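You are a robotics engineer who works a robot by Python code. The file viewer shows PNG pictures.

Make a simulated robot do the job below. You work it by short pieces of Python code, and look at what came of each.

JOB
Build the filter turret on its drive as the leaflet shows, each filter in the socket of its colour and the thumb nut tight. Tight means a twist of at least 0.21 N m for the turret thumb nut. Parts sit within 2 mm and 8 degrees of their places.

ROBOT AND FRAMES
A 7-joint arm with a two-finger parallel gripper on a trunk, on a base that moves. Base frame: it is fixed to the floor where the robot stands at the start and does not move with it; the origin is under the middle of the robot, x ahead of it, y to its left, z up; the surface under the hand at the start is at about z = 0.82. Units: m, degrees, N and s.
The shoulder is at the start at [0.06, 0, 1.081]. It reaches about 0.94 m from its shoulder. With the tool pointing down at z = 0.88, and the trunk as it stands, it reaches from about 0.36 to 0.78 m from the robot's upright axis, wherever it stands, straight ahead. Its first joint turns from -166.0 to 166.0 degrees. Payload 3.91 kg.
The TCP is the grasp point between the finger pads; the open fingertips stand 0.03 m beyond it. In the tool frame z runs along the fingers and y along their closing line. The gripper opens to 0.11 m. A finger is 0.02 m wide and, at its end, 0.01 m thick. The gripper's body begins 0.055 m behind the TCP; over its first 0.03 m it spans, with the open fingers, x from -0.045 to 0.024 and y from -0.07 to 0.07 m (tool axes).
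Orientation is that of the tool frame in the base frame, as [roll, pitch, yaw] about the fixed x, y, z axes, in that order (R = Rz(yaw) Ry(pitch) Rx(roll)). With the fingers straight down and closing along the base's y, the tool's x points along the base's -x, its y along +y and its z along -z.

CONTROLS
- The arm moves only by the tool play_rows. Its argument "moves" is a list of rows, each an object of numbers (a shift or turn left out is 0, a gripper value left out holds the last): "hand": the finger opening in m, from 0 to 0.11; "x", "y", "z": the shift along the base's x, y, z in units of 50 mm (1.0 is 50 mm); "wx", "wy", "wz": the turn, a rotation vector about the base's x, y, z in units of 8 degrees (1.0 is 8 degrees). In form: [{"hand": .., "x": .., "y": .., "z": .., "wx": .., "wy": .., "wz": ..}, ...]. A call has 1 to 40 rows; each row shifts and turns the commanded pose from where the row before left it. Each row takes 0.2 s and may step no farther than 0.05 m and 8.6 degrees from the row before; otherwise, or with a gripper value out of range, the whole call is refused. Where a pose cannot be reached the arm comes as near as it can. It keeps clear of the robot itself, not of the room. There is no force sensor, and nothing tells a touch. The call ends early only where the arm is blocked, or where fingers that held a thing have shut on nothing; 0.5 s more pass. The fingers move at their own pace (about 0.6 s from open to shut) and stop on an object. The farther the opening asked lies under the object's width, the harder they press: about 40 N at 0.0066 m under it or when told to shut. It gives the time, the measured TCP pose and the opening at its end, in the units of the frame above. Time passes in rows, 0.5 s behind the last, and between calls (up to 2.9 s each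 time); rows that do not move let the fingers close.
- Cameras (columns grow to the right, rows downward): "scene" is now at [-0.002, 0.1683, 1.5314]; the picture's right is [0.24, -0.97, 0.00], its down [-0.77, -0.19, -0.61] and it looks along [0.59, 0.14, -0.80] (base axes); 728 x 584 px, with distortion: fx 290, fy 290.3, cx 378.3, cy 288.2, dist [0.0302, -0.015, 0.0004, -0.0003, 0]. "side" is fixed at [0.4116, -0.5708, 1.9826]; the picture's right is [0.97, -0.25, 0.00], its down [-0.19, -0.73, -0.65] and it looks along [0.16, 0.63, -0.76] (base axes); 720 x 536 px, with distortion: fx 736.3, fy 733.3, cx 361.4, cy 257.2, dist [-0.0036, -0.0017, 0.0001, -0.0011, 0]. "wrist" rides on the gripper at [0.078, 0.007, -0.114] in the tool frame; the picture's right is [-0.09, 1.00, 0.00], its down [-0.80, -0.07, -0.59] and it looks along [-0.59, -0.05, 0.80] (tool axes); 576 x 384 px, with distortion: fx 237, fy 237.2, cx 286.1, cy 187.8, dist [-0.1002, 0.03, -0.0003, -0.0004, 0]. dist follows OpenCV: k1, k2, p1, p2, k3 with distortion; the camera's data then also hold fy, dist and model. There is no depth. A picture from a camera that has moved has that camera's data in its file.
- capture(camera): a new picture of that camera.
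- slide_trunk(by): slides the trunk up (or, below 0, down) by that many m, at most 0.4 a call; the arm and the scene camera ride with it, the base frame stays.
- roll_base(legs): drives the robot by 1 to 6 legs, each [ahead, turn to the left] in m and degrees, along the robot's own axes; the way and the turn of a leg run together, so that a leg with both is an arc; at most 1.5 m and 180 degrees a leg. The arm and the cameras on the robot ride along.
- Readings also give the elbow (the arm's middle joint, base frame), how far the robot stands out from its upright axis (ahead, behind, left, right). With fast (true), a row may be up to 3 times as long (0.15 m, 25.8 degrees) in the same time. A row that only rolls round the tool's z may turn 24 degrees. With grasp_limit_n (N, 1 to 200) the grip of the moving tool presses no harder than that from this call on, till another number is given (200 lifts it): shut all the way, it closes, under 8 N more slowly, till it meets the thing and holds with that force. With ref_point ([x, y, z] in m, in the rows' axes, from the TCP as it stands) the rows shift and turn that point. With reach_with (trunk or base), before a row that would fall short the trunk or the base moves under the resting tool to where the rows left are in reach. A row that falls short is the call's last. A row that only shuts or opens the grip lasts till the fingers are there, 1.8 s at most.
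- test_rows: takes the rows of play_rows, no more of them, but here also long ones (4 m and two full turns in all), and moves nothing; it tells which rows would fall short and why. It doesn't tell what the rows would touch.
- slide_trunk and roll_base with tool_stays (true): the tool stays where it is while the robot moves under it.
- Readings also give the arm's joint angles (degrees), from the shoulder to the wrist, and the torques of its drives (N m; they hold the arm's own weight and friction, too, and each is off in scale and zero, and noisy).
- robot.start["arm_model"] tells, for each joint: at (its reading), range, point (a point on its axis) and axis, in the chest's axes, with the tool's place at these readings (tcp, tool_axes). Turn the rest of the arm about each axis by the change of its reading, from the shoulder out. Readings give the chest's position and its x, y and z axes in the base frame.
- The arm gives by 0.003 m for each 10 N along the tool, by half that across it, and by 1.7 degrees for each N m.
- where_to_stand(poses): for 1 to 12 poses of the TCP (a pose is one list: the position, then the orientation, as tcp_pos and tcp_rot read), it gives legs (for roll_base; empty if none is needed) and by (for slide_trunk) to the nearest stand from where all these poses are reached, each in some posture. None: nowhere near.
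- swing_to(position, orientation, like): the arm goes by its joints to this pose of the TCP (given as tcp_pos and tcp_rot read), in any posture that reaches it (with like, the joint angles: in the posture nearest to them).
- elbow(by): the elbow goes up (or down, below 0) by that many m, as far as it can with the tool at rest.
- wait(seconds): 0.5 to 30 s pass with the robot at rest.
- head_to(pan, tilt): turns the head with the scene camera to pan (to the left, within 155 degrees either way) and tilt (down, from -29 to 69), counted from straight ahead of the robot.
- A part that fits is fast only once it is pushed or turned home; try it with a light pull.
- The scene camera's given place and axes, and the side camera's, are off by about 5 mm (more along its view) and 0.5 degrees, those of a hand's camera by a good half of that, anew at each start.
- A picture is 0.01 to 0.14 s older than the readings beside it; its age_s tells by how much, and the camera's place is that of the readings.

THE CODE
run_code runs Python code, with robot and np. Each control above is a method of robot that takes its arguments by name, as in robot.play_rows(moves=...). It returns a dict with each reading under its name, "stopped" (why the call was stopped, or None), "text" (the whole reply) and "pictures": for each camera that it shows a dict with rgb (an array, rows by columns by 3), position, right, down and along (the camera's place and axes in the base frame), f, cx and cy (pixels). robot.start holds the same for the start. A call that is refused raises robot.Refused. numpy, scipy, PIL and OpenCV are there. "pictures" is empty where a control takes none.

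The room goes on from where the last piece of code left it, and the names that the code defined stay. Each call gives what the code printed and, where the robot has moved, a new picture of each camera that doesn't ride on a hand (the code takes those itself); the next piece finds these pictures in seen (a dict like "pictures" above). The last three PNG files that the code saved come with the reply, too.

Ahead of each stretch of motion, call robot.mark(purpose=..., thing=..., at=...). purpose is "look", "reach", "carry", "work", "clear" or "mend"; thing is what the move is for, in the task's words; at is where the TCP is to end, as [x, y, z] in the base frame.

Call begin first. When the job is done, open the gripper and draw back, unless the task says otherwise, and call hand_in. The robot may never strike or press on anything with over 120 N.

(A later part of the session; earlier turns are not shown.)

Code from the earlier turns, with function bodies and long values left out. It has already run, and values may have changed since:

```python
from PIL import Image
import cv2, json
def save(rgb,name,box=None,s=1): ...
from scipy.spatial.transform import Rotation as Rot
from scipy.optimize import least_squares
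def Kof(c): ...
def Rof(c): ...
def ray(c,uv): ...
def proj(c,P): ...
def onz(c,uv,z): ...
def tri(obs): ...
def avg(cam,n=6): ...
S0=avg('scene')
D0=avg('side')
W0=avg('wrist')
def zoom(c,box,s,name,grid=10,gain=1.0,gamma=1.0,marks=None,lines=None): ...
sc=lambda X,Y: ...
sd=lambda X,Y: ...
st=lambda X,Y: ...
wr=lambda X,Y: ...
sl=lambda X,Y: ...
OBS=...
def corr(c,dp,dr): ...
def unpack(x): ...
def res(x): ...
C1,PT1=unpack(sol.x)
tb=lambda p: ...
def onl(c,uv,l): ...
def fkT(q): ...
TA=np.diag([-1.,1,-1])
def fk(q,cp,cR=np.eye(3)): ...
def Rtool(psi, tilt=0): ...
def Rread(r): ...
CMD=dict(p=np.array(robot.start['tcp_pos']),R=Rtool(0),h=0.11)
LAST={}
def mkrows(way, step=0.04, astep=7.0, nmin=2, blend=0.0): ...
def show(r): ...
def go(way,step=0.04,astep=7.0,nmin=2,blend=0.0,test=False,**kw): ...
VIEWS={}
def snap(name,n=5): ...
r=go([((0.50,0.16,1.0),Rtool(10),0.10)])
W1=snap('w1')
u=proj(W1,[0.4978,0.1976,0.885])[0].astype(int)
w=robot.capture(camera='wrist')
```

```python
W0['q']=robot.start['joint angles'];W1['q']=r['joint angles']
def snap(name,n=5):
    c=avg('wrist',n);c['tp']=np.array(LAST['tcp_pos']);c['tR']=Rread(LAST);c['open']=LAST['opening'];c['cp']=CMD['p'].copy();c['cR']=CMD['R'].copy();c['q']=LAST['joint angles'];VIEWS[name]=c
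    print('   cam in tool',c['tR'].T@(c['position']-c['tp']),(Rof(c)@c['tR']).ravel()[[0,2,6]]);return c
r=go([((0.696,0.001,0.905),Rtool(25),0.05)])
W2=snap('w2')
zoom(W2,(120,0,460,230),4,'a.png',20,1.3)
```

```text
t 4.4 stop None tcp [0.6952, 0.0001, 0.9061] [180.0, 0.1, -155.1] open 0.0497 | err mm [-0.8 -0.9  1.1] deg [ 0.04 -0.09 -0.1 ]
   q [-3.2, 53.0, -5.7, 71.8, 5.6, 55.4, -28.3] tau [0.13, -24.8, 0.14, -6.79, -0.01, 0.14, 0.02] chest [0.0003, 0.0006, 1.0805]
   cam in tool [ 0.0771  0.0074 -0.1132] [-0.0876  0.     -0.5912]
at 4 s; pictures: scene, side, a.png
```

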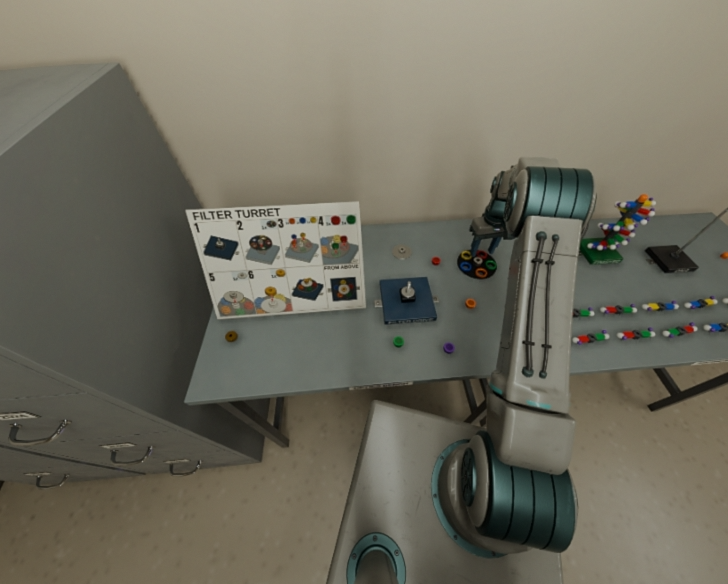

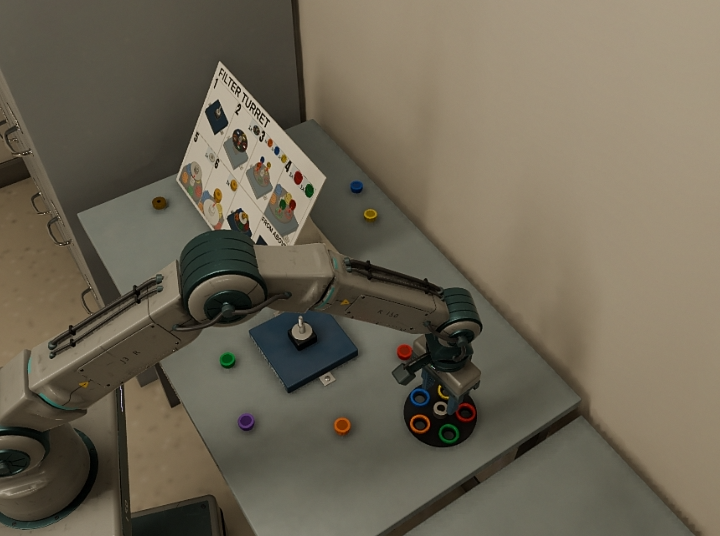

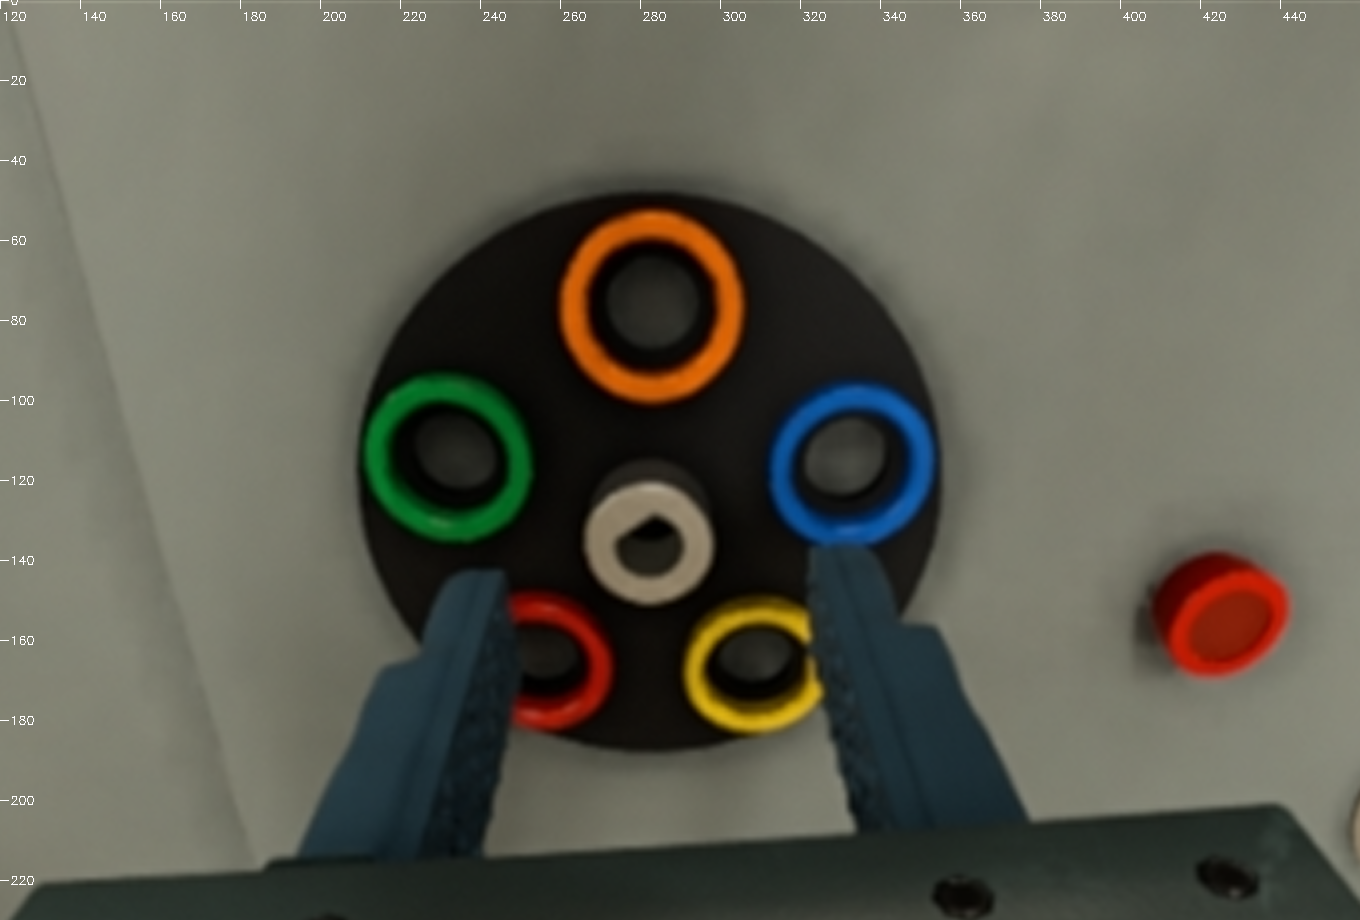

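```python
from scipy.ndimage import map_coordinates, gaussian_filter1d
def samp(c,uv):
    if 'lin' not in c: c['lin']=c['rgb'].astype(float)
    return np.stack([map_coordinates(c['lin'][...,k],[uv[...,1],uv[...,0]],order=1,mode='nearest') for k in range(3)],-1)
def rays(c,uv):
    p=cv2.undistortPointsIter(np.array(uv,float).reshape(-1,1,2),Kof(c),np.array(c['dist'],float),None,None,(3,100,1e-9))[:,0]
    return np.c_[p,np.ones(len(p))]
def backz(c,uv,z):
    d=rays(c,uv)@Rof(c);return c['position']+d*((z-c['position'][2])/d[:,2])[:,None]
def edges(c,uv,nrm,w=2.5,thr=5):
    t=np.arange(-w-1,w+1.01,0.1);S=samp(c,uv[:,None,:]+nrm[:,None,:]*t[None,:,None])
    G=np.linalg.norm(gaussian_filter1d(S,7,axis=1,order=1,mode='nearest'),axis=2)*10
    out=[]
    for i in range(len(uv)):
        g=G[i];j=10+np.argmax(g[10:-10])
        if g[j]<thr or j<=10 or j>=len(t)-11: continue
        dj=0.5*(g[j-1]-g[j+1])/(g[j-1]-2*g[j]+g[j+1]-1e-12)
        p=uv[i]+nrm[i]*(t[j]+0.1*dj)
        if 2<p[0]<c['rgb'].shape[1]-3 and 2<p[1]<c['rgb'].shape[0]-3: out.append(p)
    return np.array(out)
def circ(C,r,a): return np.c_[C[0]+r*np.cos(a),C[1]+r*np.sin(a),np.full(len(a),C[2])]
def fitcirc(c,C,r,arcs=None,w=2.5,thr=5,fixr=False,n=72,it=3):
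    # arcs: ranges in degrees from the far side of the circle as the camera sees it
    C=np.array(C,float)
    for k in range(it):
        far=np.arctan2(*(C-c['position'])[[1,0]]);d=np.arange(n)*360/n-180
        if arcs: d=d[np.any([(d>=lo)&(d<=hi) for lo,hi in arcs],0)]
        a=far+np.radians(d);uv=proj(c,circ(C,r,a));tg=proj(c,circ(C,r,a+0.01))-uv;nr=np.c_[tg[:,1],-tg[:,0]];nr/=np.linalg.norm(nr,axis=1)[:,None]
        E=edges(c,uv,nr,w if k==0 else min(w,1.5),thr);P=backz(c,E,C[2]);px=np.linalg.norm(C-c['position'])/c['f']
        f=lambda x:(np.linalg.norm(P[:,:2]-x[:2],axis=1)-(r if fixr else x[2]))/px
        s=least_squares(f,[C[0],C[1],r],loss='cauchy',f_scale=0.3,x_scale=0.001);e=f(s.x);C[:2]=s.x[:2];r=r if fixr else s.x[2]
    ok=np.abs(e)<0.6
    return dict(C=C,r=r,E=E[ok],rms=float(np.sqrt(np.mean(e[ok]**2))),n=int(ok.sum()))
def pr(k,f): print(k,f['C'],'r %.2f rms %.2f n %d'%(f['r']*1000,f['rms'],f['n']))
ED={}
def add(view,name,uv,z,r,**kw):
    c=VIEWS[view];f=fitcirc(c,onz(c,uv,z),r,**kw);ED[(view,name)]=f['E'];pr(view+' '+name,f);return f
VIEWS['d0']=C1['D'];VIEWS['s0']=C1['S']
for k,uv in dict(ro=(283,77),rg=(232,115),rb=(333,117),ry=(309,167),rr=(255,166)).items(): add('w2',k,uv,0.828,0.0175,arcs=[(-100,100)])
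add('w2','hub',(282.3,135.8),0.838,0.013)
add('w2','disc',(282.5,126.5),0.821,0.064)
add('w2','red',(427,156),0.8316,0.0145,arcs=[(-90,90)])
add('w1','flange',(324.4,106.9),0.8667,0.019);add('w0','flange',(277.5,147.4),0.8667,0.019);add('d0','flange',(301.5,330.6),0.8667,0.019)
add('w1','orange',(166.2,112),0.8316,0.0145,arcs=[(-90,90)])
add('w1','orange_in',(166.2,112),0.8316,0.0105,w=1.2,thr=3)
add('w2','red_in',(427,156),0.8316,0.0105,w=1.2,thr=3)
add('w1','tip',(331.1,122.6),0.9106,0.0036,arcs=[(-90,90)],w=1.5)
zoom(W2,(200,40,450,200),5.5,'a.png',20,1.3,marks=np.vstack([e for (v,n),e in ED.items() if v=='w2']))
zoom(W2,(215,110,350,200),10,'b.png',10,1.6,0.7)
zoom(W2,(395,125,455,180),16,'c.png',10,1.4,0.8)
```

```text
w2 ro [ 0.6582 -0.0152  0.828 ] r 17.21 rms 0.07 n 41
w2 rg [ 0.6995 -0.0458  0.828 ] r 18.21 rms 0.26 n 32
w2 rb [0.6736 0.0344 0.828 ] r 16.98 rms 0.16 n 37
w2 ry [0.7257 0.035  0.828 ] r 17.09 rms 0.11 n 33
w2 rr [ 0.7426 -0.0136  0.828 ] r 16.86 rms 0.14 n 25
w2 hub [ 0.6996 -0.0011  0.838 ] r 13.21 rms 0.20 n 72
w2 disc [ 0.7006 -0.0008  0.821 ] r 64.44 rms 0.16 n 59
w2 red [0.674  0.1319 0.8316] r 13.79 rms 0.06 n 37
w1 flange [0.4963 0.1978 0.8667] r 18.95 rms 0.10 n 67
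w0 flange [0.4941 0.1969 0.8667] r 19.35 rms 0.13 n 69
d0 flange [0.4976 0.1977 0.8667] r 18.99 rms 0.19 n 67
w1 orange [0.5274 0.0125 0.8316] r 13.88 rms 0.04 n 37
w1 orange_in [0.5275 0.0122 0.8316] r 9.63 rms 0.12 n 72
w2 red_in [0.6743 0.1329 0.8316] r 9.72 rms 0.12 n 59
w1 tip [0.4956 0.1976 0.9106] r 3.35 rms 0.10 n 37
at 4 s; pictures: a.png, b.png, c.png
```

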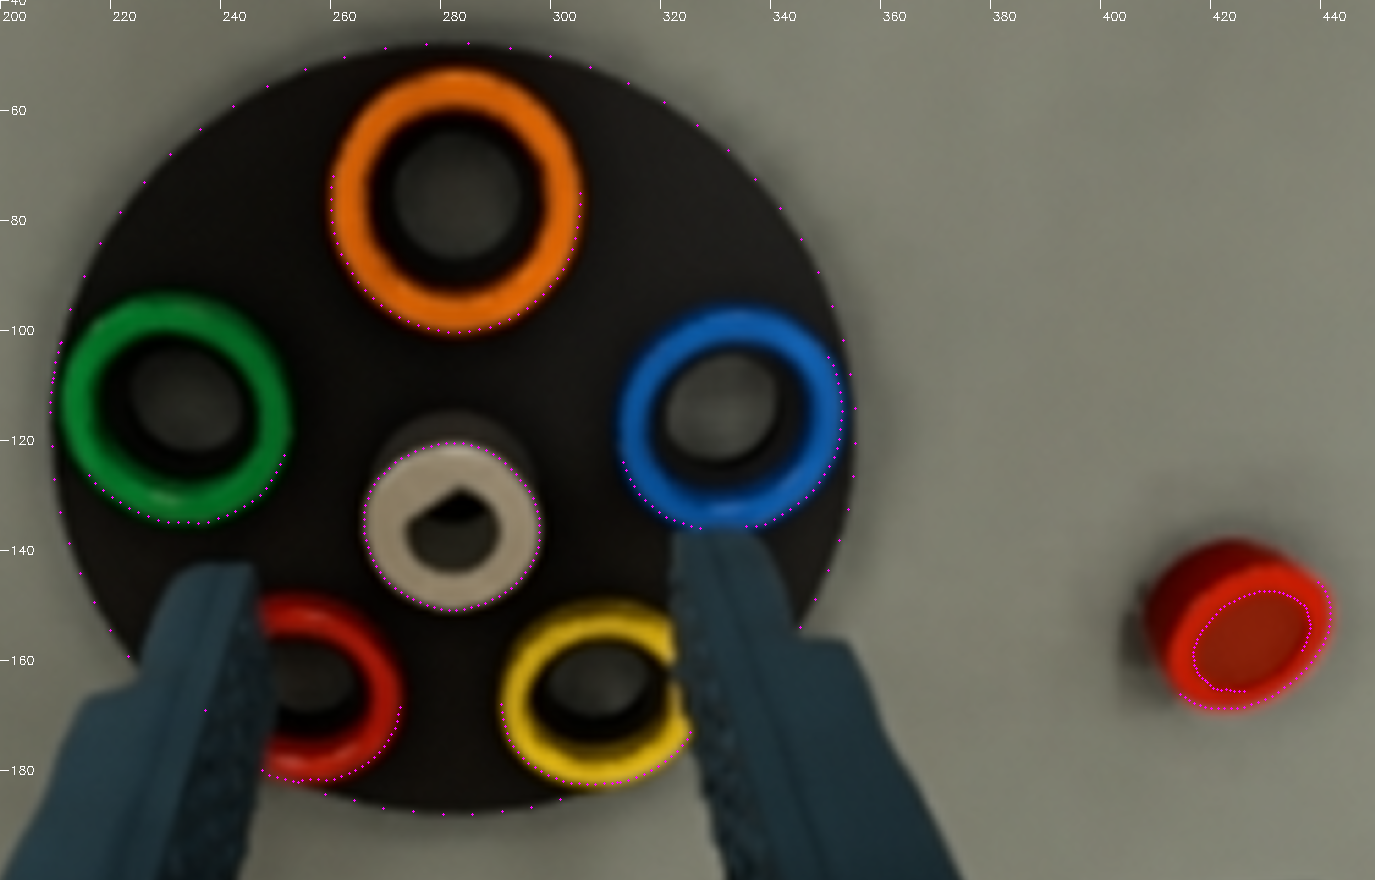

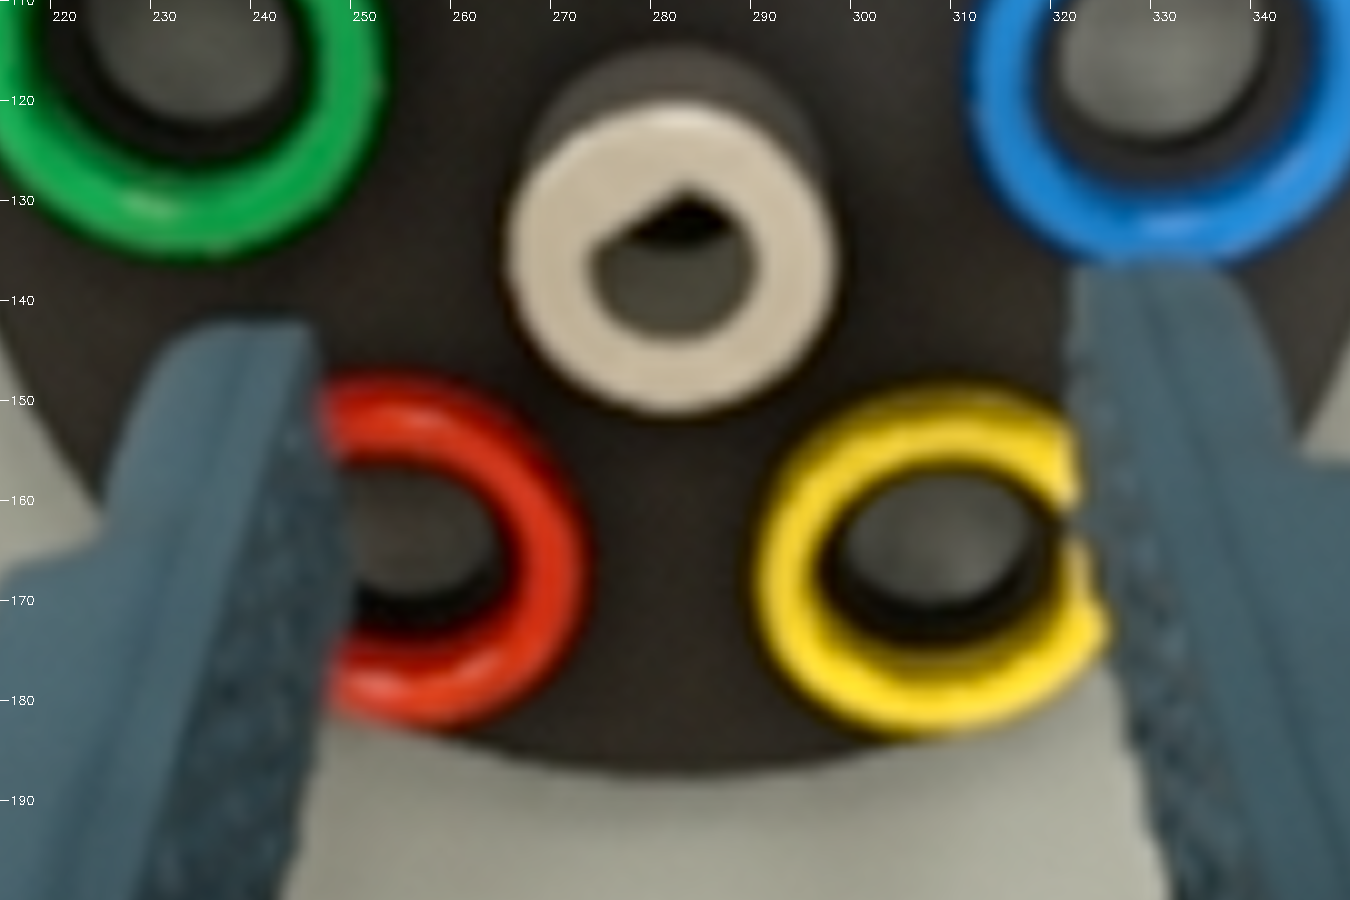

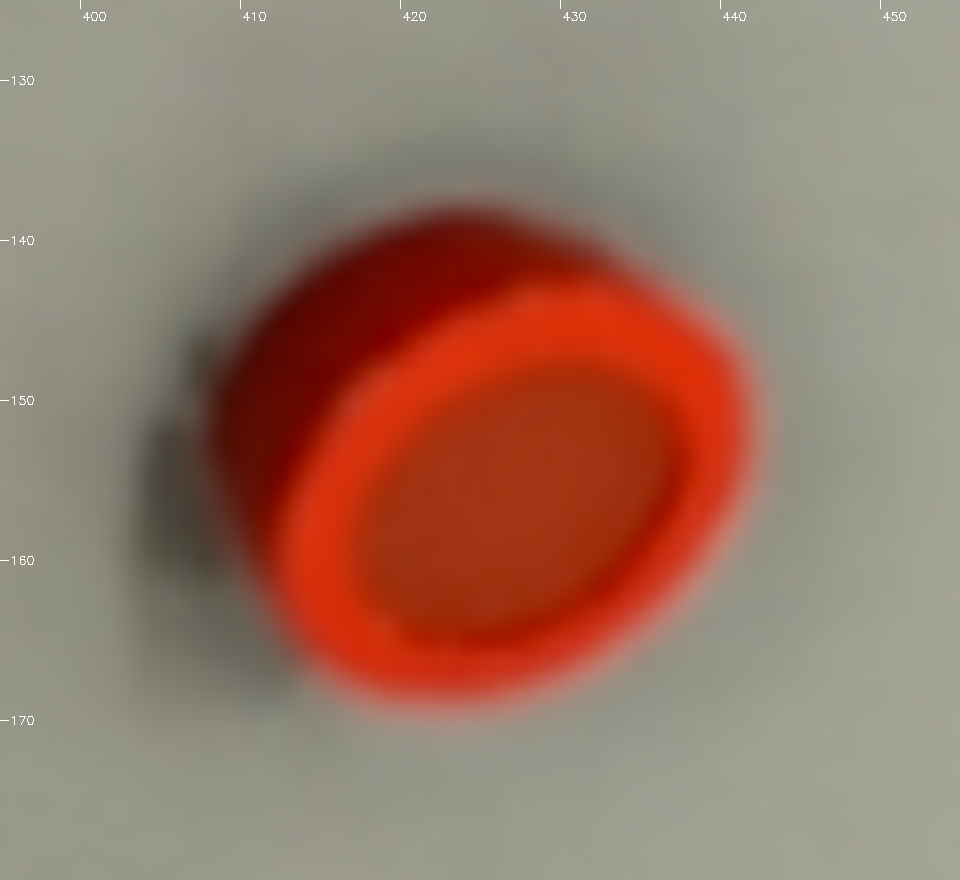

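```python
def toolcam(c):
    t=dict(c);t['position']=MP.copy();t['right'],t['down'],t['along']=MR;return t
MP=np.mean([c['tR'].T@(c['position']-c['tp']) for c in (W0,W1,W2)],0);MP[2]=-0.1136
MR=Rot.from_matrix([Rof(c)@c['tR'] for c in (W0,W1,W2)]).mean().as_matrix();MP0,MR0=MP.copy(),MR.copy();print(MP,MR)
def fingerfig(cs,name):
    ims=[]
    for c in cs:
        t=toolcam(c);row=[]
        for sg in (-1,1):
            y=sg*c['open']/2
            P=[[x,y,0.03] for x in np.linspace(-.01,.01,11)]+[[x,y,z] for x in (-.01,.01) for z in np.arange(-0.02,0.03,0.003)]+[[.01,y+sg*k,0.03] for k in np.linspace(0,.01,6)]
            u=proj(t,[0,y,0.03])[0].astype(int)
            row.append(zoom(t,(u[0]-28,u[1]-22,u[0]+28,u[1]+38),8,None,10,2.0,0.7,marks=proj(t,P)))
        ims.append(np.vstack(row))
    Image.fromarray(np.hstack(ims)).save(name)
fingerfig((W0,W1,W2),'a.png')
```

```text
[ 0.0778  0.0076 -0.1136] [[-0.0869  0.9962  0.0008]
 [-0.8012 -0.0694 -0.5944]
 [-0.5921 -0.0523  0.8042]]
at 4 s; pictures: a.png
```

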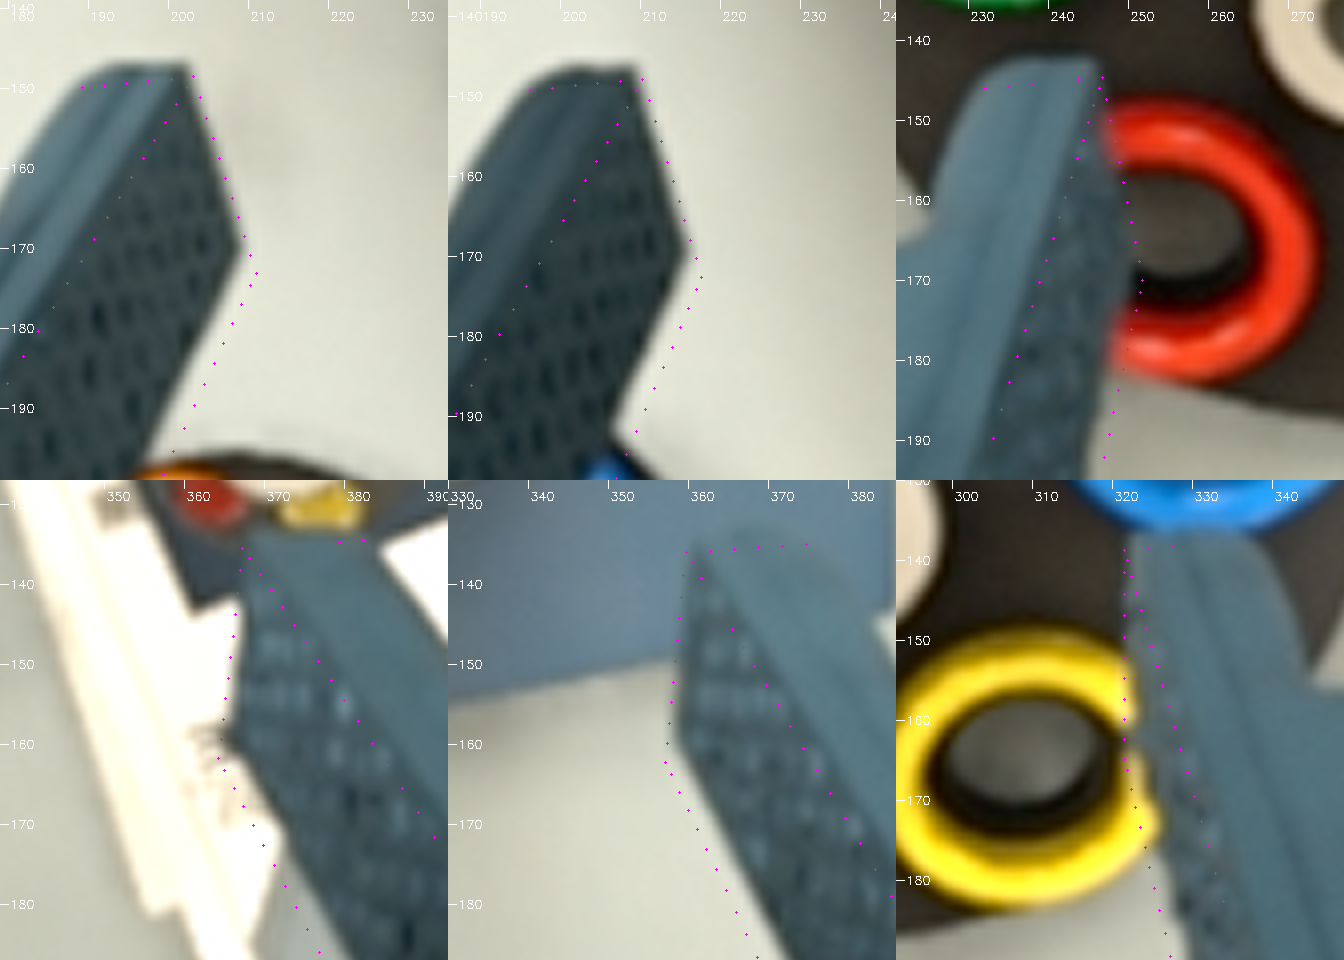

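```python
def toolpose(c):
    # best guess of the tool pose at a picture: mean of the pose reading and the camera's given pose
    R2=Rof(c).T@MR0;R=Rot.from_matrix([R2,c['tR']]).mean().as_matrix()
    return 0.5*(c['tp']+c['position']-R2@MP0),R
def wcam(c,p=None,R=None,mp=None,mr=None):
    if p is None: p,R=toolpose(c)
    mp=MP if mp is None else mp;mr=MR if mr is None else mr
    t=dict(c);t['position']=p+R@mp;t['right'],t['down'],t['along']=mr@R.T;return t
FING=[(0.1102,(202.4,146.4),(209.3,170.5),(367.5,133.5),(365.3,159.5)),(0.1001,(209.5,146.0),(216.2,169.8),(360.3,134),(358,159.5)),(0.0497,(246,142.2),(250.3,167.5),(322,136.3),(322.2,162))]
O={k:{dict(S='s0',D='d0',W='w0')[n]:uv for n,uv in o.items()} for k,o in OBS.items() if k not in('tBR','lTL','lTR')}
def addp(view,name,uv,z,r,key=None,**kw):
    f=add(view,name,uv,z,r,**kw);O.setdefault(key or name,{})[view]=tuple(proj(VIEWS[view],f['C'])[0]);return f
RK=['ro','rg','rr','ry','rb']
for k,uv in dict(ro=(283,77),rg=(232,115),rb=(333,117),ry=(309,167),rr=(255,166)).items(): addp('w2',k,uv,0.828,0.0171,arcs=[(-100,100)] if k!='rg' else [(-10,130)],fixr=True,w=1.5)
addp('w2','hub',(282.3,135.8),0.838,0.013);addp('d0','hub',O['hub']['d0'],0.838,0.013,w=1.5)
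addp('w2','red',(427,156),0.8316,0.0139,arcs=[(-90,90)],fixr=True);addp('w1','orange',(166.2,112),0.8316,0.0139,arcs=[(-90,90)],fixr=True)
for v in('w0','d0'):
    for k in('red','orange','green','purple'):
        if v in O[k]: addp(v,k,O[k][v],0.8316,0.0139,arcs=[(-90,90)],fixr=True,w=1.5)
for v,uv in(('w1',(324.4,106.9)),('w0',(277.5,147.4)),('d0',(301.5,330.6))): addp(v,'flange',uv,0.8667,0.019)
O['tip']['w1']=(331.1,122.6)
# drive plate corners from its edges
CK=['cFL','cFR','cBR','cBL']
def plate(view,cam=None,corn=None,w=3):
    c=cam or VIEWS[view];corn=corn if corn is not None else [PT1[k] for k in CK];z=corn[0][2];Ls=[];allE=[]
    for i in range(4):
        a,b=corn[i],corn[(i+1)%4];P=a+np.linspace(.06,.94,40)[:,None]*(b-a);uv=proj(c,P);tg=proj(c,P+(b-a)*.01)-uv;nr=np.c_[tg[:,1],-tg[:,0]];nr/=np.linalg.norm(nr,axis=1)[:,None]
        E=edges(c,uv,nr,w,2);Q=backz(c,E,z)[:,:2];u=(b-a)[:2]/np.linalg.norm(b-a);n=np.array([-u[1],u[0]]);s=(Q-a[:2])@u;o=(Q-a[:2])@n
        x=least_squares(lambda x:(o-x[0]-x[1]*s)*1000,[np.median(o),0],loss='cauchy',f_scale=0.2,x_scale=.001).x
        Ls.append((a[:2]+n*x[0],u+n*x[1]));allE.append(E[np.abs(o-x[0]-x[1]*s)<0.0006])
    out=[]
    for i in range(4):
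        (p,u),(q,v)=Ls[i-1],Ls[i];t=np.linalg.solve(np.c_[u,-v],q-p);out.append(np.r_[p+u*t[0],z])
    print(view,[round(np.degrees(np.arctan2(u[1],u[0]))%90,2) for p,u in Ls],[len(e) for e in allE]);return np.array(out),allE
cr,_=plate('w1',w=4);print(cr,cr.mean(0),[np.linalg.norm(cr[i]-cr[i-1]) for i in range(4)])
for k,p in zip(CK,cr): O[k]['w1']=tuple(proj(W1,p)[0])
GROUPS=[CK,['green','purple','red','orange'],RK]
def BA(wv):
    global MP,MR,PT2,CB
    ks=list(O);nw=len(wv);base=18+6*nw
    def un(x):
        mp=MP0+x[12:15];mr=MR0@Rot.from_rotvec(x[15:18]).as_matrix().T
        C=dict(s0=corr(S0,x[0:3],x[3:6]),d0=corr(D0,x[6:9],x[9:12]))
        for i,v in enumerate(wv):
            p,R=toolpose(VIEWS[v]);y=x[18+6*i:24+6*i];C[v]=wcam(VIEWS[v],p+y[:3],Rot.from_rotvec(y[3:]).as_matrix()@R,mp,mr)
        return mp,mr,C,{k:x[base+3*i:base+3*i+3] for i,k in enumerate(ks)}
    def res(x,v=False):
        mp,mr,C,P=un(x);r=[]
        for n in C:
            kk=[k for k in ks if n in O[k]]
            if not kk: continue
            e=proj(C[n],[P[k] for k in kk])-np.array([O[k][n] for k in kk]);sg=np.array([0.7 if (k in CK+['tFL','lBR'] and n in('s0','d0','w0')) else 0.25 for k in kk])
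            r+=list((e/sg[:,None]).ravel())
            if v: print(n,{k:np.round(a,1).tolist() for k,a in zip(kk,e)})
        for i,s in enumerate([1,1,.55]): r+=list(x[6*i:6*i+3]/(0.004*s))+list(x[6*i+3:6*i+6]/np.radians(0.4*s))
        for i in range(nw): r+=list(x[18+6*i:21+6*i]/0.0004)+list(x[21+6*i:24+6*i]/np.radians(0.08))
        for g in GROUPS:
            z=np.array([P[k][2] for k in g]);r+=list((z-z.mean())/0.0002)
        r+=list((P['tip']-P['flange'])[:2]/0.0002)+list((np.mean([P[k] for k in CK],0)-P['flange'])[:2]/0.0003)+list((np.mean([P[k] for k in RK],0)-P['hub'])[:2]/0.0002)
        t=wcam(W0,np.zeros(3),np.eye(3),mp,mr)
        for o,*uv in FING:
            y=o/2+x[-1];e=proj(t,[[.01,-y,.03],[-.01,-y,.03],[.01,y,.03],[-.01,y,.03]])-np.array(uv);r+=list(e.ravel()/0.5)
            if v: print(np.round(e.ravel(),1))
        r.append(x[-1]/0.0003)
        return np.array(r)
    x0=np.r_[np.zeros(base),np.concatenate([PT1[k] for k in ks]),0]
    s=least_squares(res,x0,loss='soft_l1',x_scale=0.001);MP,MR,CB,PT2=un(s.x);res(s.x,True)
    sd=np.sqrt(np.diag(np.linalg.pinv(s.jac.T@s.jac)))
    print('cost',s.cost,s.x[-1]);print(s.x[:base].reshape(-1,6));print('sd mount',sd[12:18])
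    for i,k in enumerate(ks): print(k,PT2[k],sd[base+3*i:base+3*i+3]);PT1[k]=PT2[k]
BA(['w0','w1','w2'])
cen=np.mean([PT2[k] for k in RK],0);print([(k,round(np.degrees(np.arctan2(*(PT2[k]-cen)[[1,0]])),2),round(np.linalg.norm(PT2[k]-cen),4)) for k in RK])
```

```text
w2 ro [ 0.6583 -0.0152  0.828 ] r 17.10 rms 0.10 n 41
w2 rg [ 0.7007 -0.0451  0.828 ] r 17.10 rms 0.14 n 29
w2 rb [0.6735 0.0343 0.828 ] r 17.10 rms 0.20 n 38
w2 ry [0.7257 0.035  0.828 ] r 17.10 rms 0.11 n 33
w2 rr [ 0.7424 -0.0139  0.828 ] r 17.10 rms 0.21 n 26
w2 hub [ 0.6996 -0.0011  0.838 ] r 13.21 rms 0.20 n 72
d0 hub [ 0.701  -0.0015  0.838 ] r 13.07 rms 0.11 n 72
w2 red [0.674  0.1318 0.8316] r 13.90 rms 0.07 n 37
w1 orange [0.5274 0.0126 0.8316] r 13.90 rms 0.04 n 37
w0 red [0.67   0.1309 0.8316] r 13.90 rms 0.19 n 37
w0 green [0.3527 0.1951 0.8316] r 13.90 rms 0.14 n 23
w0 purple [0.3643 0.0641 0.8316] r 13.90 rms 0.26 n 26
d0 red [0.6755 0.1316 0.8316] r 13.90 rms 0.12 n 37
d0 orange [0.5286 0.0136 0.8316] r 13.90 rms 0.06 n 37
d0 green [0.356  0.1946 0.8316] r 13.90 rms 0.20 n 33
d0 purple [0.3701 0.0629 0.8316] r 13.90 rms 0.15 n 29
w1 flange [0.4963 0.1978 0.8667] r 18.95 rms 0.10 n 67
w0 flange [0.4941 0.1969 0.8667] r 19.35 rms 0.13 n 69
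d0 flange [0.4976 0.1977 0.8667] r 18.99 rms 0.19 n 67
w1 [np.float64(18.98), np.float64(18.79), np.float64(18.43), np.float64(18.71)] [19, 34, 31, 39]
[[0.4011 0.2447 0.8366]
 [0.4498 0.103  0.8366]
 [0.5911 0.1511 0.8366]
 [0.5437 0.293  0.8366]] [0.4964 0.198  0.8366] [np.float64(0.15061396263232243), np.float64(0.14985539476527804), np.float64(0.1491804561908914), np.float64(0.14963342038335123)]
s0 {'tip': [-0.1, 0.0], 'flange': [0.0, -0.2], 'cFL': [0.5, -0.3], 'cFR': [0.3, 0.3], 'cBR': [-0.1, -0.5], 'cBL': [0.1, -0.7], 'green': [0.2, 0.2], 'purple': [-0.3, 0.2], 'red': [0.0, -0.0], 'orange': [-0.0, -0.0], 'cover': [0.0, 0.0], 'hub': [-0.2, 0.2], 'ro': [0.1, -0.1], 'rb': [0.2, -0.1], 'ry': [-0.1, 0.2], 'rr': [0.1, -0.1], 'rg': [0.0, -0.0], 'nut': [0.0, 0.0], 'lBR': [-0.3, -0.1], 'tFL': [-0.1, -0.1]}
d0 {'tip': [-0.2, 0.2], 'flange': [0.0, 0.0], 'cFL': [-0.4, -1.4], 'cFR': [-0.1, 0.0], 'cBR': [-0.1, 0.3], 'cBL': [0.3, -0.5], 'green': [0.2, -0.1], 'purple': [-0.1, -0.1], 'red': [-0.1, 0.1], 'orange': [0.2, 0.1], 'cover': [0.0, -0.0], 'hub': [0.0, 0.0], 'ro': [0.0, -0.1], 'rb': [-0.0, -0.0], 'ry': [0.1, 0.1], 'rr': [0.1, -0.2], 'rg': [-0.1, 0.0], 'nut': [0.0, -0.0], 'lBR': [-0.4, 0.5], 'tFL': [-0.1, 0.1]}
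w0 {'tip': [-0.0, -0.0], 'flange': [0.2, 0.0], 'cFL': [-0.4, -0.9], 'cFR': [-0.9, -1.4], 'cBR': [-1.0, 0.3], 'cBL': [0.1, -0.1], 'green': [0.0, -0.1], 'purple': [-0.2, 0.8], 'red': [-0.1, 0.1], 'ro': [0.1, 0.3], 'rb': [0.1, -0.4], 'lBR': [0.1, 0.7]}
w1 {'tip': [-0.0, 0.2], 'flange': [0.0, -0.2], 'cFL': [-0.0, 0.0], 'cFR': [0.0, 0.1], 'cBR': [0.0, -0.0], 'cBL': [-0.0, -0.1], 'orange': [0.1, -0.2]}
w2 {'red': [0.0, 0.1], 'hub': [-0.0, 0.1], 'ro': [0.0, -0.1], 'rb': [-0.0, 0.0], 'ry': [0.0, 0.0], 'rr': [-0.0, -0.1], 'rg': [-0.0, 0.0]}
[-0.3 -0.3  0.6  0.3  0.4 -0.4 -0.5  0. ]
[-0.3 -0.6  0.4  0.4  0.  -0.4 -0.3  0.5]
[-0.3  0.   0.5  0.1  0.1 -0.1 -0.1  0.4]
cost 30.0691725505284 0.0005716603226448734
[[-0.0066 -0.0005  0.0013 -0.0053 -0.0049 -0.0035]
 [-0.     -0.0014 -0.0018 -0.007   0.001   0.0021]
 [-0.0008 -0.0003 -0.0007 -0.0008 -0.0038 -0.0026]
 [ 0.0001 -0.0001  0.0002 -0.0011 -0.0008  0.001 ]
 [-0.      0.0003 -0.0003  0.0008  0.0005 -0.0003]
 [-0.0001 -0.0001  0.0001  0.0002  0.0002 -0.0004]]
sd mount [0.0006 0.0004 0.0009 0.0021 0.0026 0.0019]
tip [0.4972 0.198  0.9123] [0.0007 0.0005 0.0013]
flange [0.4972 0.198  0.8691] [0.0007 0.0005 0.0013]
cFL [0.4028 0.2441 0.8407] [0.0008 0.0007 0.0015]
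cFR [0.4512 0.1041 0.8407] [0.0007 0.0006 0.0015]
cBR [0.5909 0.1517 0.8407] [0.0009 0.0006 0.0015]
cBL [0.544  0.2922 0.8407] [0.0009 0.0009 0.0015]
green [0.3559 0.1954 0.8336] [0.0008 0.0007 0.0012]
purple [0.3695 0.0636 0.8336] [0.0008 0.0008 0.0012]
red [0.6746 0.132  0.8336] [0.0007 0.0007 0.0012]
orange [0.5285 0.0138 0.8337] [0.0008 0.0006 0.0012]
cover [0.6968 0.2499 0.8348] [0.0011 0.0011 0.0019]
hub [ 0.7008 -0.0005  0.8391] [0.0008 0.0005 0.0014]
ro [ 0.6592 -0.0148  0.83  ] [0.0007 0.0005 0.0014]
rb [0.6742 0.0346 0.83  ] [0.0007 0.0005 0.0014]
ry [0.7263 0.0355 0.83  ] [0.0008 0.0006 0.0014]
rr [ 0.743  -0.0133  0.83  ] [0.0009 0.0005 0.0014]
rg [ 0.7015 -0.0444  0.83  ] [0.0008 0.0005 0.0014]
nut [0.2656 0.6332 0.8385] [0.0015 0.0031 0.0036]
lBR [0.444  0.3104 0.8254] [0.0017 0.0016 0.0035]
tFL [0.0903 0.6535 0.8247] [0.002  0.0055 0.0063]
[('ro', np.float64(-161.06), np.float64(0.0441)), ('rg', np.float64(-89.12), np.float64(0.0439)), ('rr', np.float64(-16.87), np.float64(0.0441)), ('ry', np.float64(54.7), np.float64(0.0441)), ('rb', np.float64(127.21), np.float64(0.044))]
at 4 s; pictures: none, as the robot has not moved
```

```python
for c in (W0,W1,W2): print(toolpose(c)[0]-c.get('cp',robot.start['tcp_pos']))
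CMD['p']=CMD['p']+np.array([-0.0006,-0.0008,0.0007])
r=go([((0.7008,-0.0005,0.8615),None,0.04)],step=0.02)
W3=snap('w3')
c=wcam(W3);f=fitcirc(c,[0.7008,-0.0005,0.8392],0.0131,w=4);pr('hub',f)
for k in RK:
    try: pr(k,fitcirc(c,PT2[k],0.017,arcs=[(-100,100)],fixr=True))
    except Exception as e: print(k,e)
zoom(W3,(150,30,420,230),5,'a.png',20,1.3,marks=f['E'])
```

```text
[-0.0005 -0.0003 -0.0001]
[ 0.0003 -0.0033 -0.    ]
[-0.0005 -0.0008  0.0009]
t 5.6 stop None tcp [0.7014, -0.0001, 0.8622] [180.0, 0.1, -155.1] open 0.0397 | err mm [0.6 0.4 0.7] deg [ 0.04 -0.09 -0.1 ]
   q [-2.8, 57.7, -5.3, 70.5, 5.8, 52.0, -28.5] tau [0.25, -25.87, -0.31, -6.45, -0.08, 0.03, 0.02] chest [0.0003, 0.0004, 1.0805]
   cam in tool [ 0.0785  0.0068 -0.1115] [-0.0878 -0.0008 -0.5919]
hub [0.7011 0.0003 0.8392] r 13.19 rms 0.24 n 72
ro [ 0.6596 -0.0139  0.83  ] r 17.00 rms 0.14 n 41
rg [ 0.7021 -0.0437  0.83  ] r 17.00 rms 0.14 n 26
rr [ 0.7436 -0.0124  0.83  ] r 17.00 rms 0.16 n 20
ry [0.7268 0.0362 0.83  ] r 17.00 rms 0.16 n 23
rb [0.6748 0.0355 0.83  ] r 17.00 rms 0.18 n 27
at 6 s; pictures: scene, side, a.png
```

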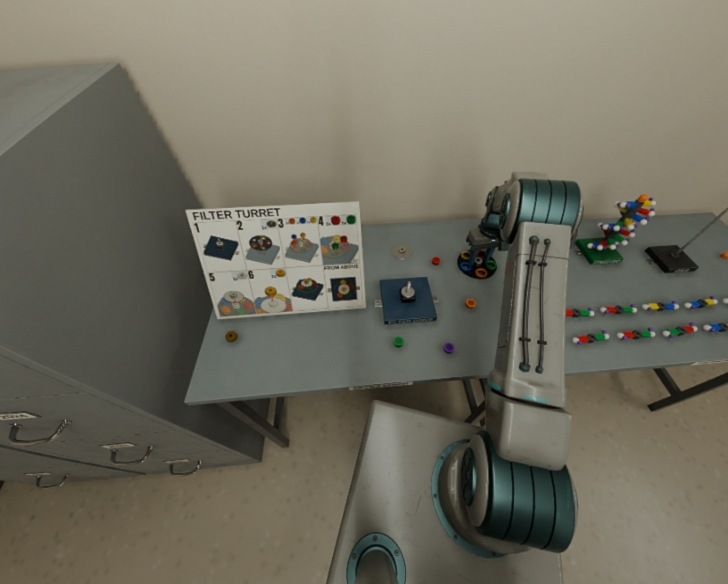

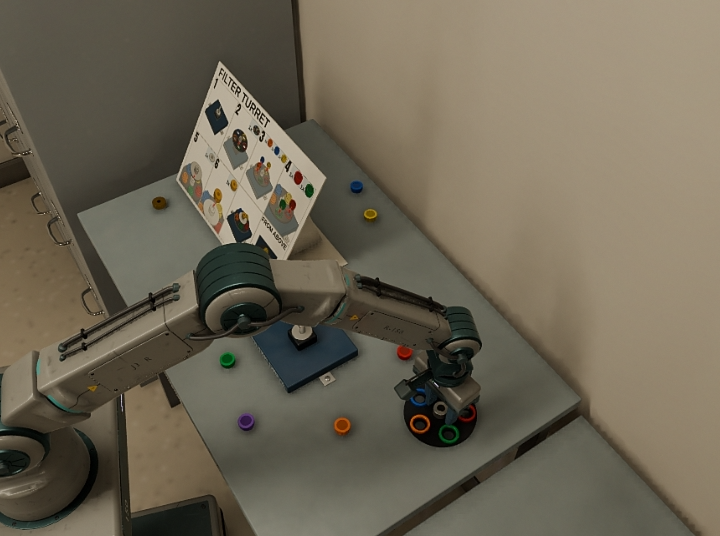

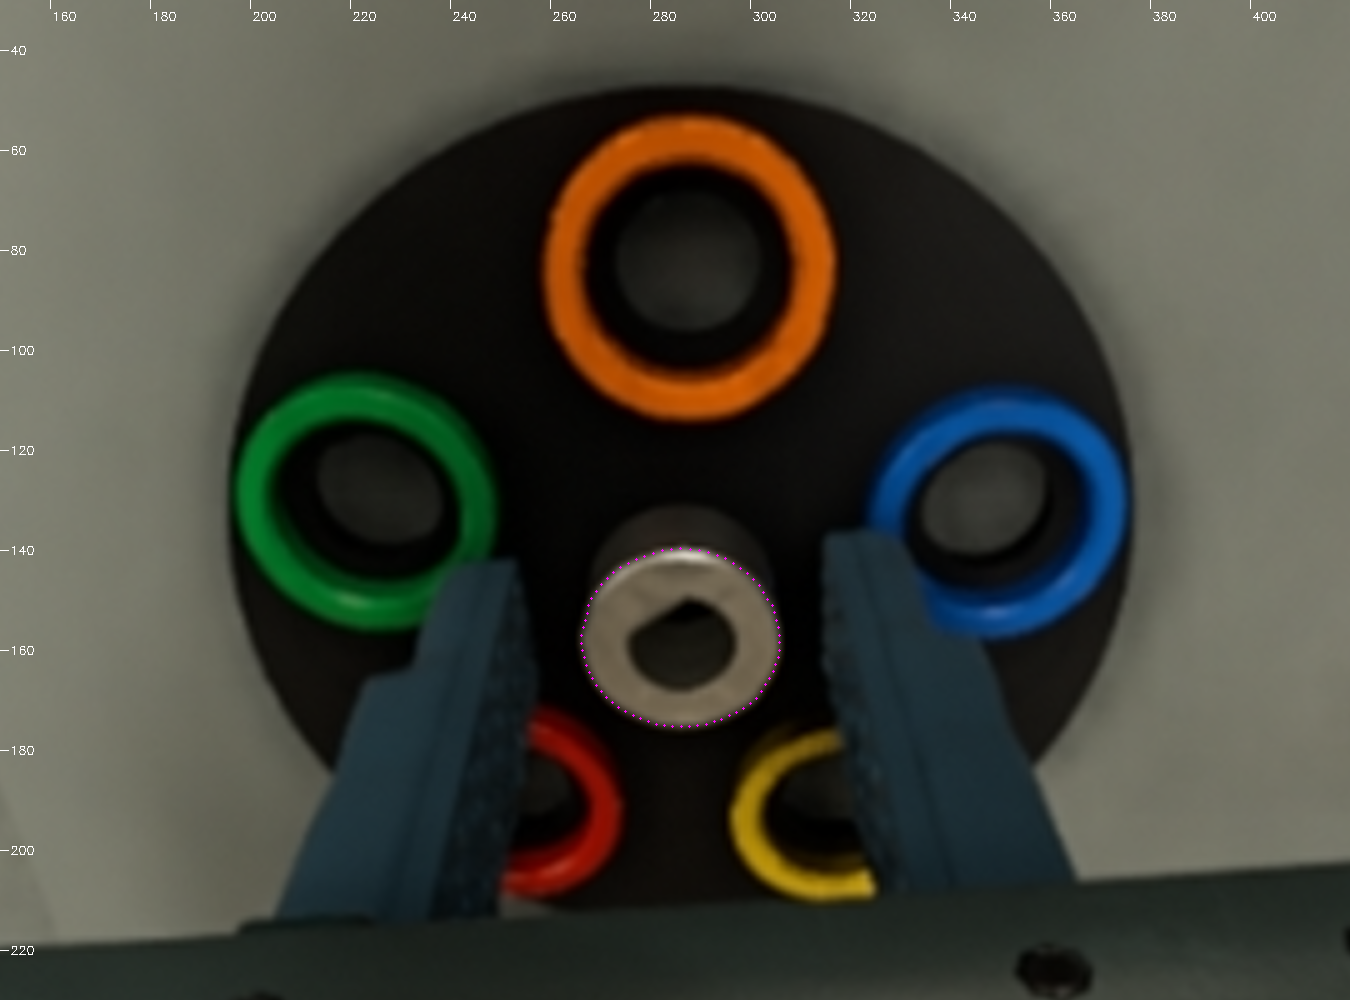

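```python
def grip(h,**kw):
    r=robot.play_rows(moves=[dict(hand=h)],**kw);CMD['h']=h;show(r);return r
r=grip(0.0)
W4=snap('w4')
def incam(c):
    # camera for a tool standing at the origin, fingers down, looking along +x
    return wcam(c,np.zeros(3),Rtool(0))
def turret_in_hand(c,zr=-0.0315,ang=30.0):
    t=incam(c);f=fitcirc(t,[0,0,zr+0.0095],0.0131,w=3,arcs=[(-60,60),(120,180),(-180,-120)],fixr=True);pr('hub',f)
    for i,k in enumerate(['ry','rb','ro','rg','rr']):
        a=np.radians(ang+72*i)
        if k in('rb','ro','rg'): pr(k,fitcirc(t,[0.044*np.cos(a),0.044*np.sin(a),zr],0.017,arcs=[(-100,100)],fixr=True))
turret_in_hand(W3);turret_in_hand(W4)
assert 0.02<r['opening']<0.028
robot.mark(purpose='carry',thing='filter turret',at=[0.4972,0.198,0.911])
r=go([((0.698,0.002,0.93),None,None),((0.60,0.10,0.985),Rtool(7),None),((0.4972,0.198,0.985),Rtool(-11.15),None),((0.4972,0.198,0.962),None,None)],blend=0.7,step=0.035)
W5=snap('w5');turret_in_hand(W5)
zoom(W5,(130,0,450,230),4.3,'a.png',20,1.3)
```

```text
t 6.2 stop None tcp [0.7015, 0.0, 0.8624] [-179.9, 0.2, -155.1] open 0.0251 | err mm [0.7 0.5 0.9] deg [-0.01 -0.22 -0.1 ]
   q [-2.8, 57.7, -5.3, 70.5, 5.7, 52.0, -28.4] tau [0.28, -25.06, -0.09, -6.5, -0.02, 0.11, 0.0] chest [0.0003, 0.0004, 1.0805]
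   cam in tool [ 0.0783  0.0067 -0.1117] [-0.0879 -0.0015 -0.5908]
hub [ 0.0002  0.0007 -0.022 ] r 13.10 rms 0.29 n 50
rb [-0.0087  0.0439 -0.0315] r 17.00 rms 0.18 n 27
ro [-0.0433  0.0054 -0.0315] r 17.00 rms 0.15 n 41
rg [-0.0172 -0.0396 -0.0315] r 17.00 rms 0.15 n 27
hub [ 0.      0.0001 -0.022 ] r 13.10 rms 0.24 n 48
rb [-0.0088  0.0431 -0.0315] r 17.00 rms 0.17 n 41
ro [-0.0434  0.0046 -0.0315] r 17.00 rms 0.15 n 41
rg [-0.0173 -0.0404 -0.0315] r 17.00 rms 0.10 n 36
t 7.9 stop stopped in row 5: the held thing left the tool; the commanded pose is now the measured one tcp [0.6559, 0.0454, 0.9545] [180.0, 0.0, -162.8] open 0.0 | err mm [ 158.7 -152.6   -7.5] deg [ 0.    0.   28.35]
   q [-10.3, 43.9, -9.4, 81.5, 8.0, 55.3, -18.4] tau [-0.1, -22.21, -0.92, -6.76, -0.03, 0.02, 0.06] chest [0.0002, 0.0005, 1.0801]
time_s: 7.9
tcp_pos: [0.6559, 0.0454, 0.9545]
tcp_rot: [180.0, 0.0, -162.8]
opening: 0.0
joint angles: [-10.3, 43.9, -9.4, 81.5, 8.0, 55.3, -18.4]
joint torques: [-0.1, -22.21, -0.92, -6.76, -0.03, 0.02, 0.06]
elbow: [0.3435, 0.0478, 1.3293]
joints allow a turn about the tool's z of: [220.0, -190.0]
trunk travel left (down, up): [-0.525, 0.085]
robot x, y, heading: [0.0038, 0.0031, -0.2]
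stands out: [0.704, 0.25, 0.26, 0.258]
chest position: [0.0002, 0.0005, 1.0801]
chest axes: [[1.0, 0.0, 0.0], [0.0, 1.0, -0.0002], [0.0, 0.0002, 1.0]]
head pan, tilt: [13.6, 52.7]
stopped in row 5: the held thing left the tool; the commanded pose is now the measured one
   cam in tool [ 0.0776  0.0074 -0.1138] [-0.0863 -0.0013 -0.5911]
hub [-0.0011 -0.0012 -0.022 ] r 13.10 rms 0.28 n 11
rb [-0.0109  0.049  -0.0315] r 17.00 rms 0.29 n 9
ro [-0.0422  0.0035 -0.0315] r 17.00 rms 0.24 n 10
rg [-0.0202 -0.0395 -0.0315] r 17.00 rms 0.28 n 16
at 8 s; pictures: scene, side, a.png
```

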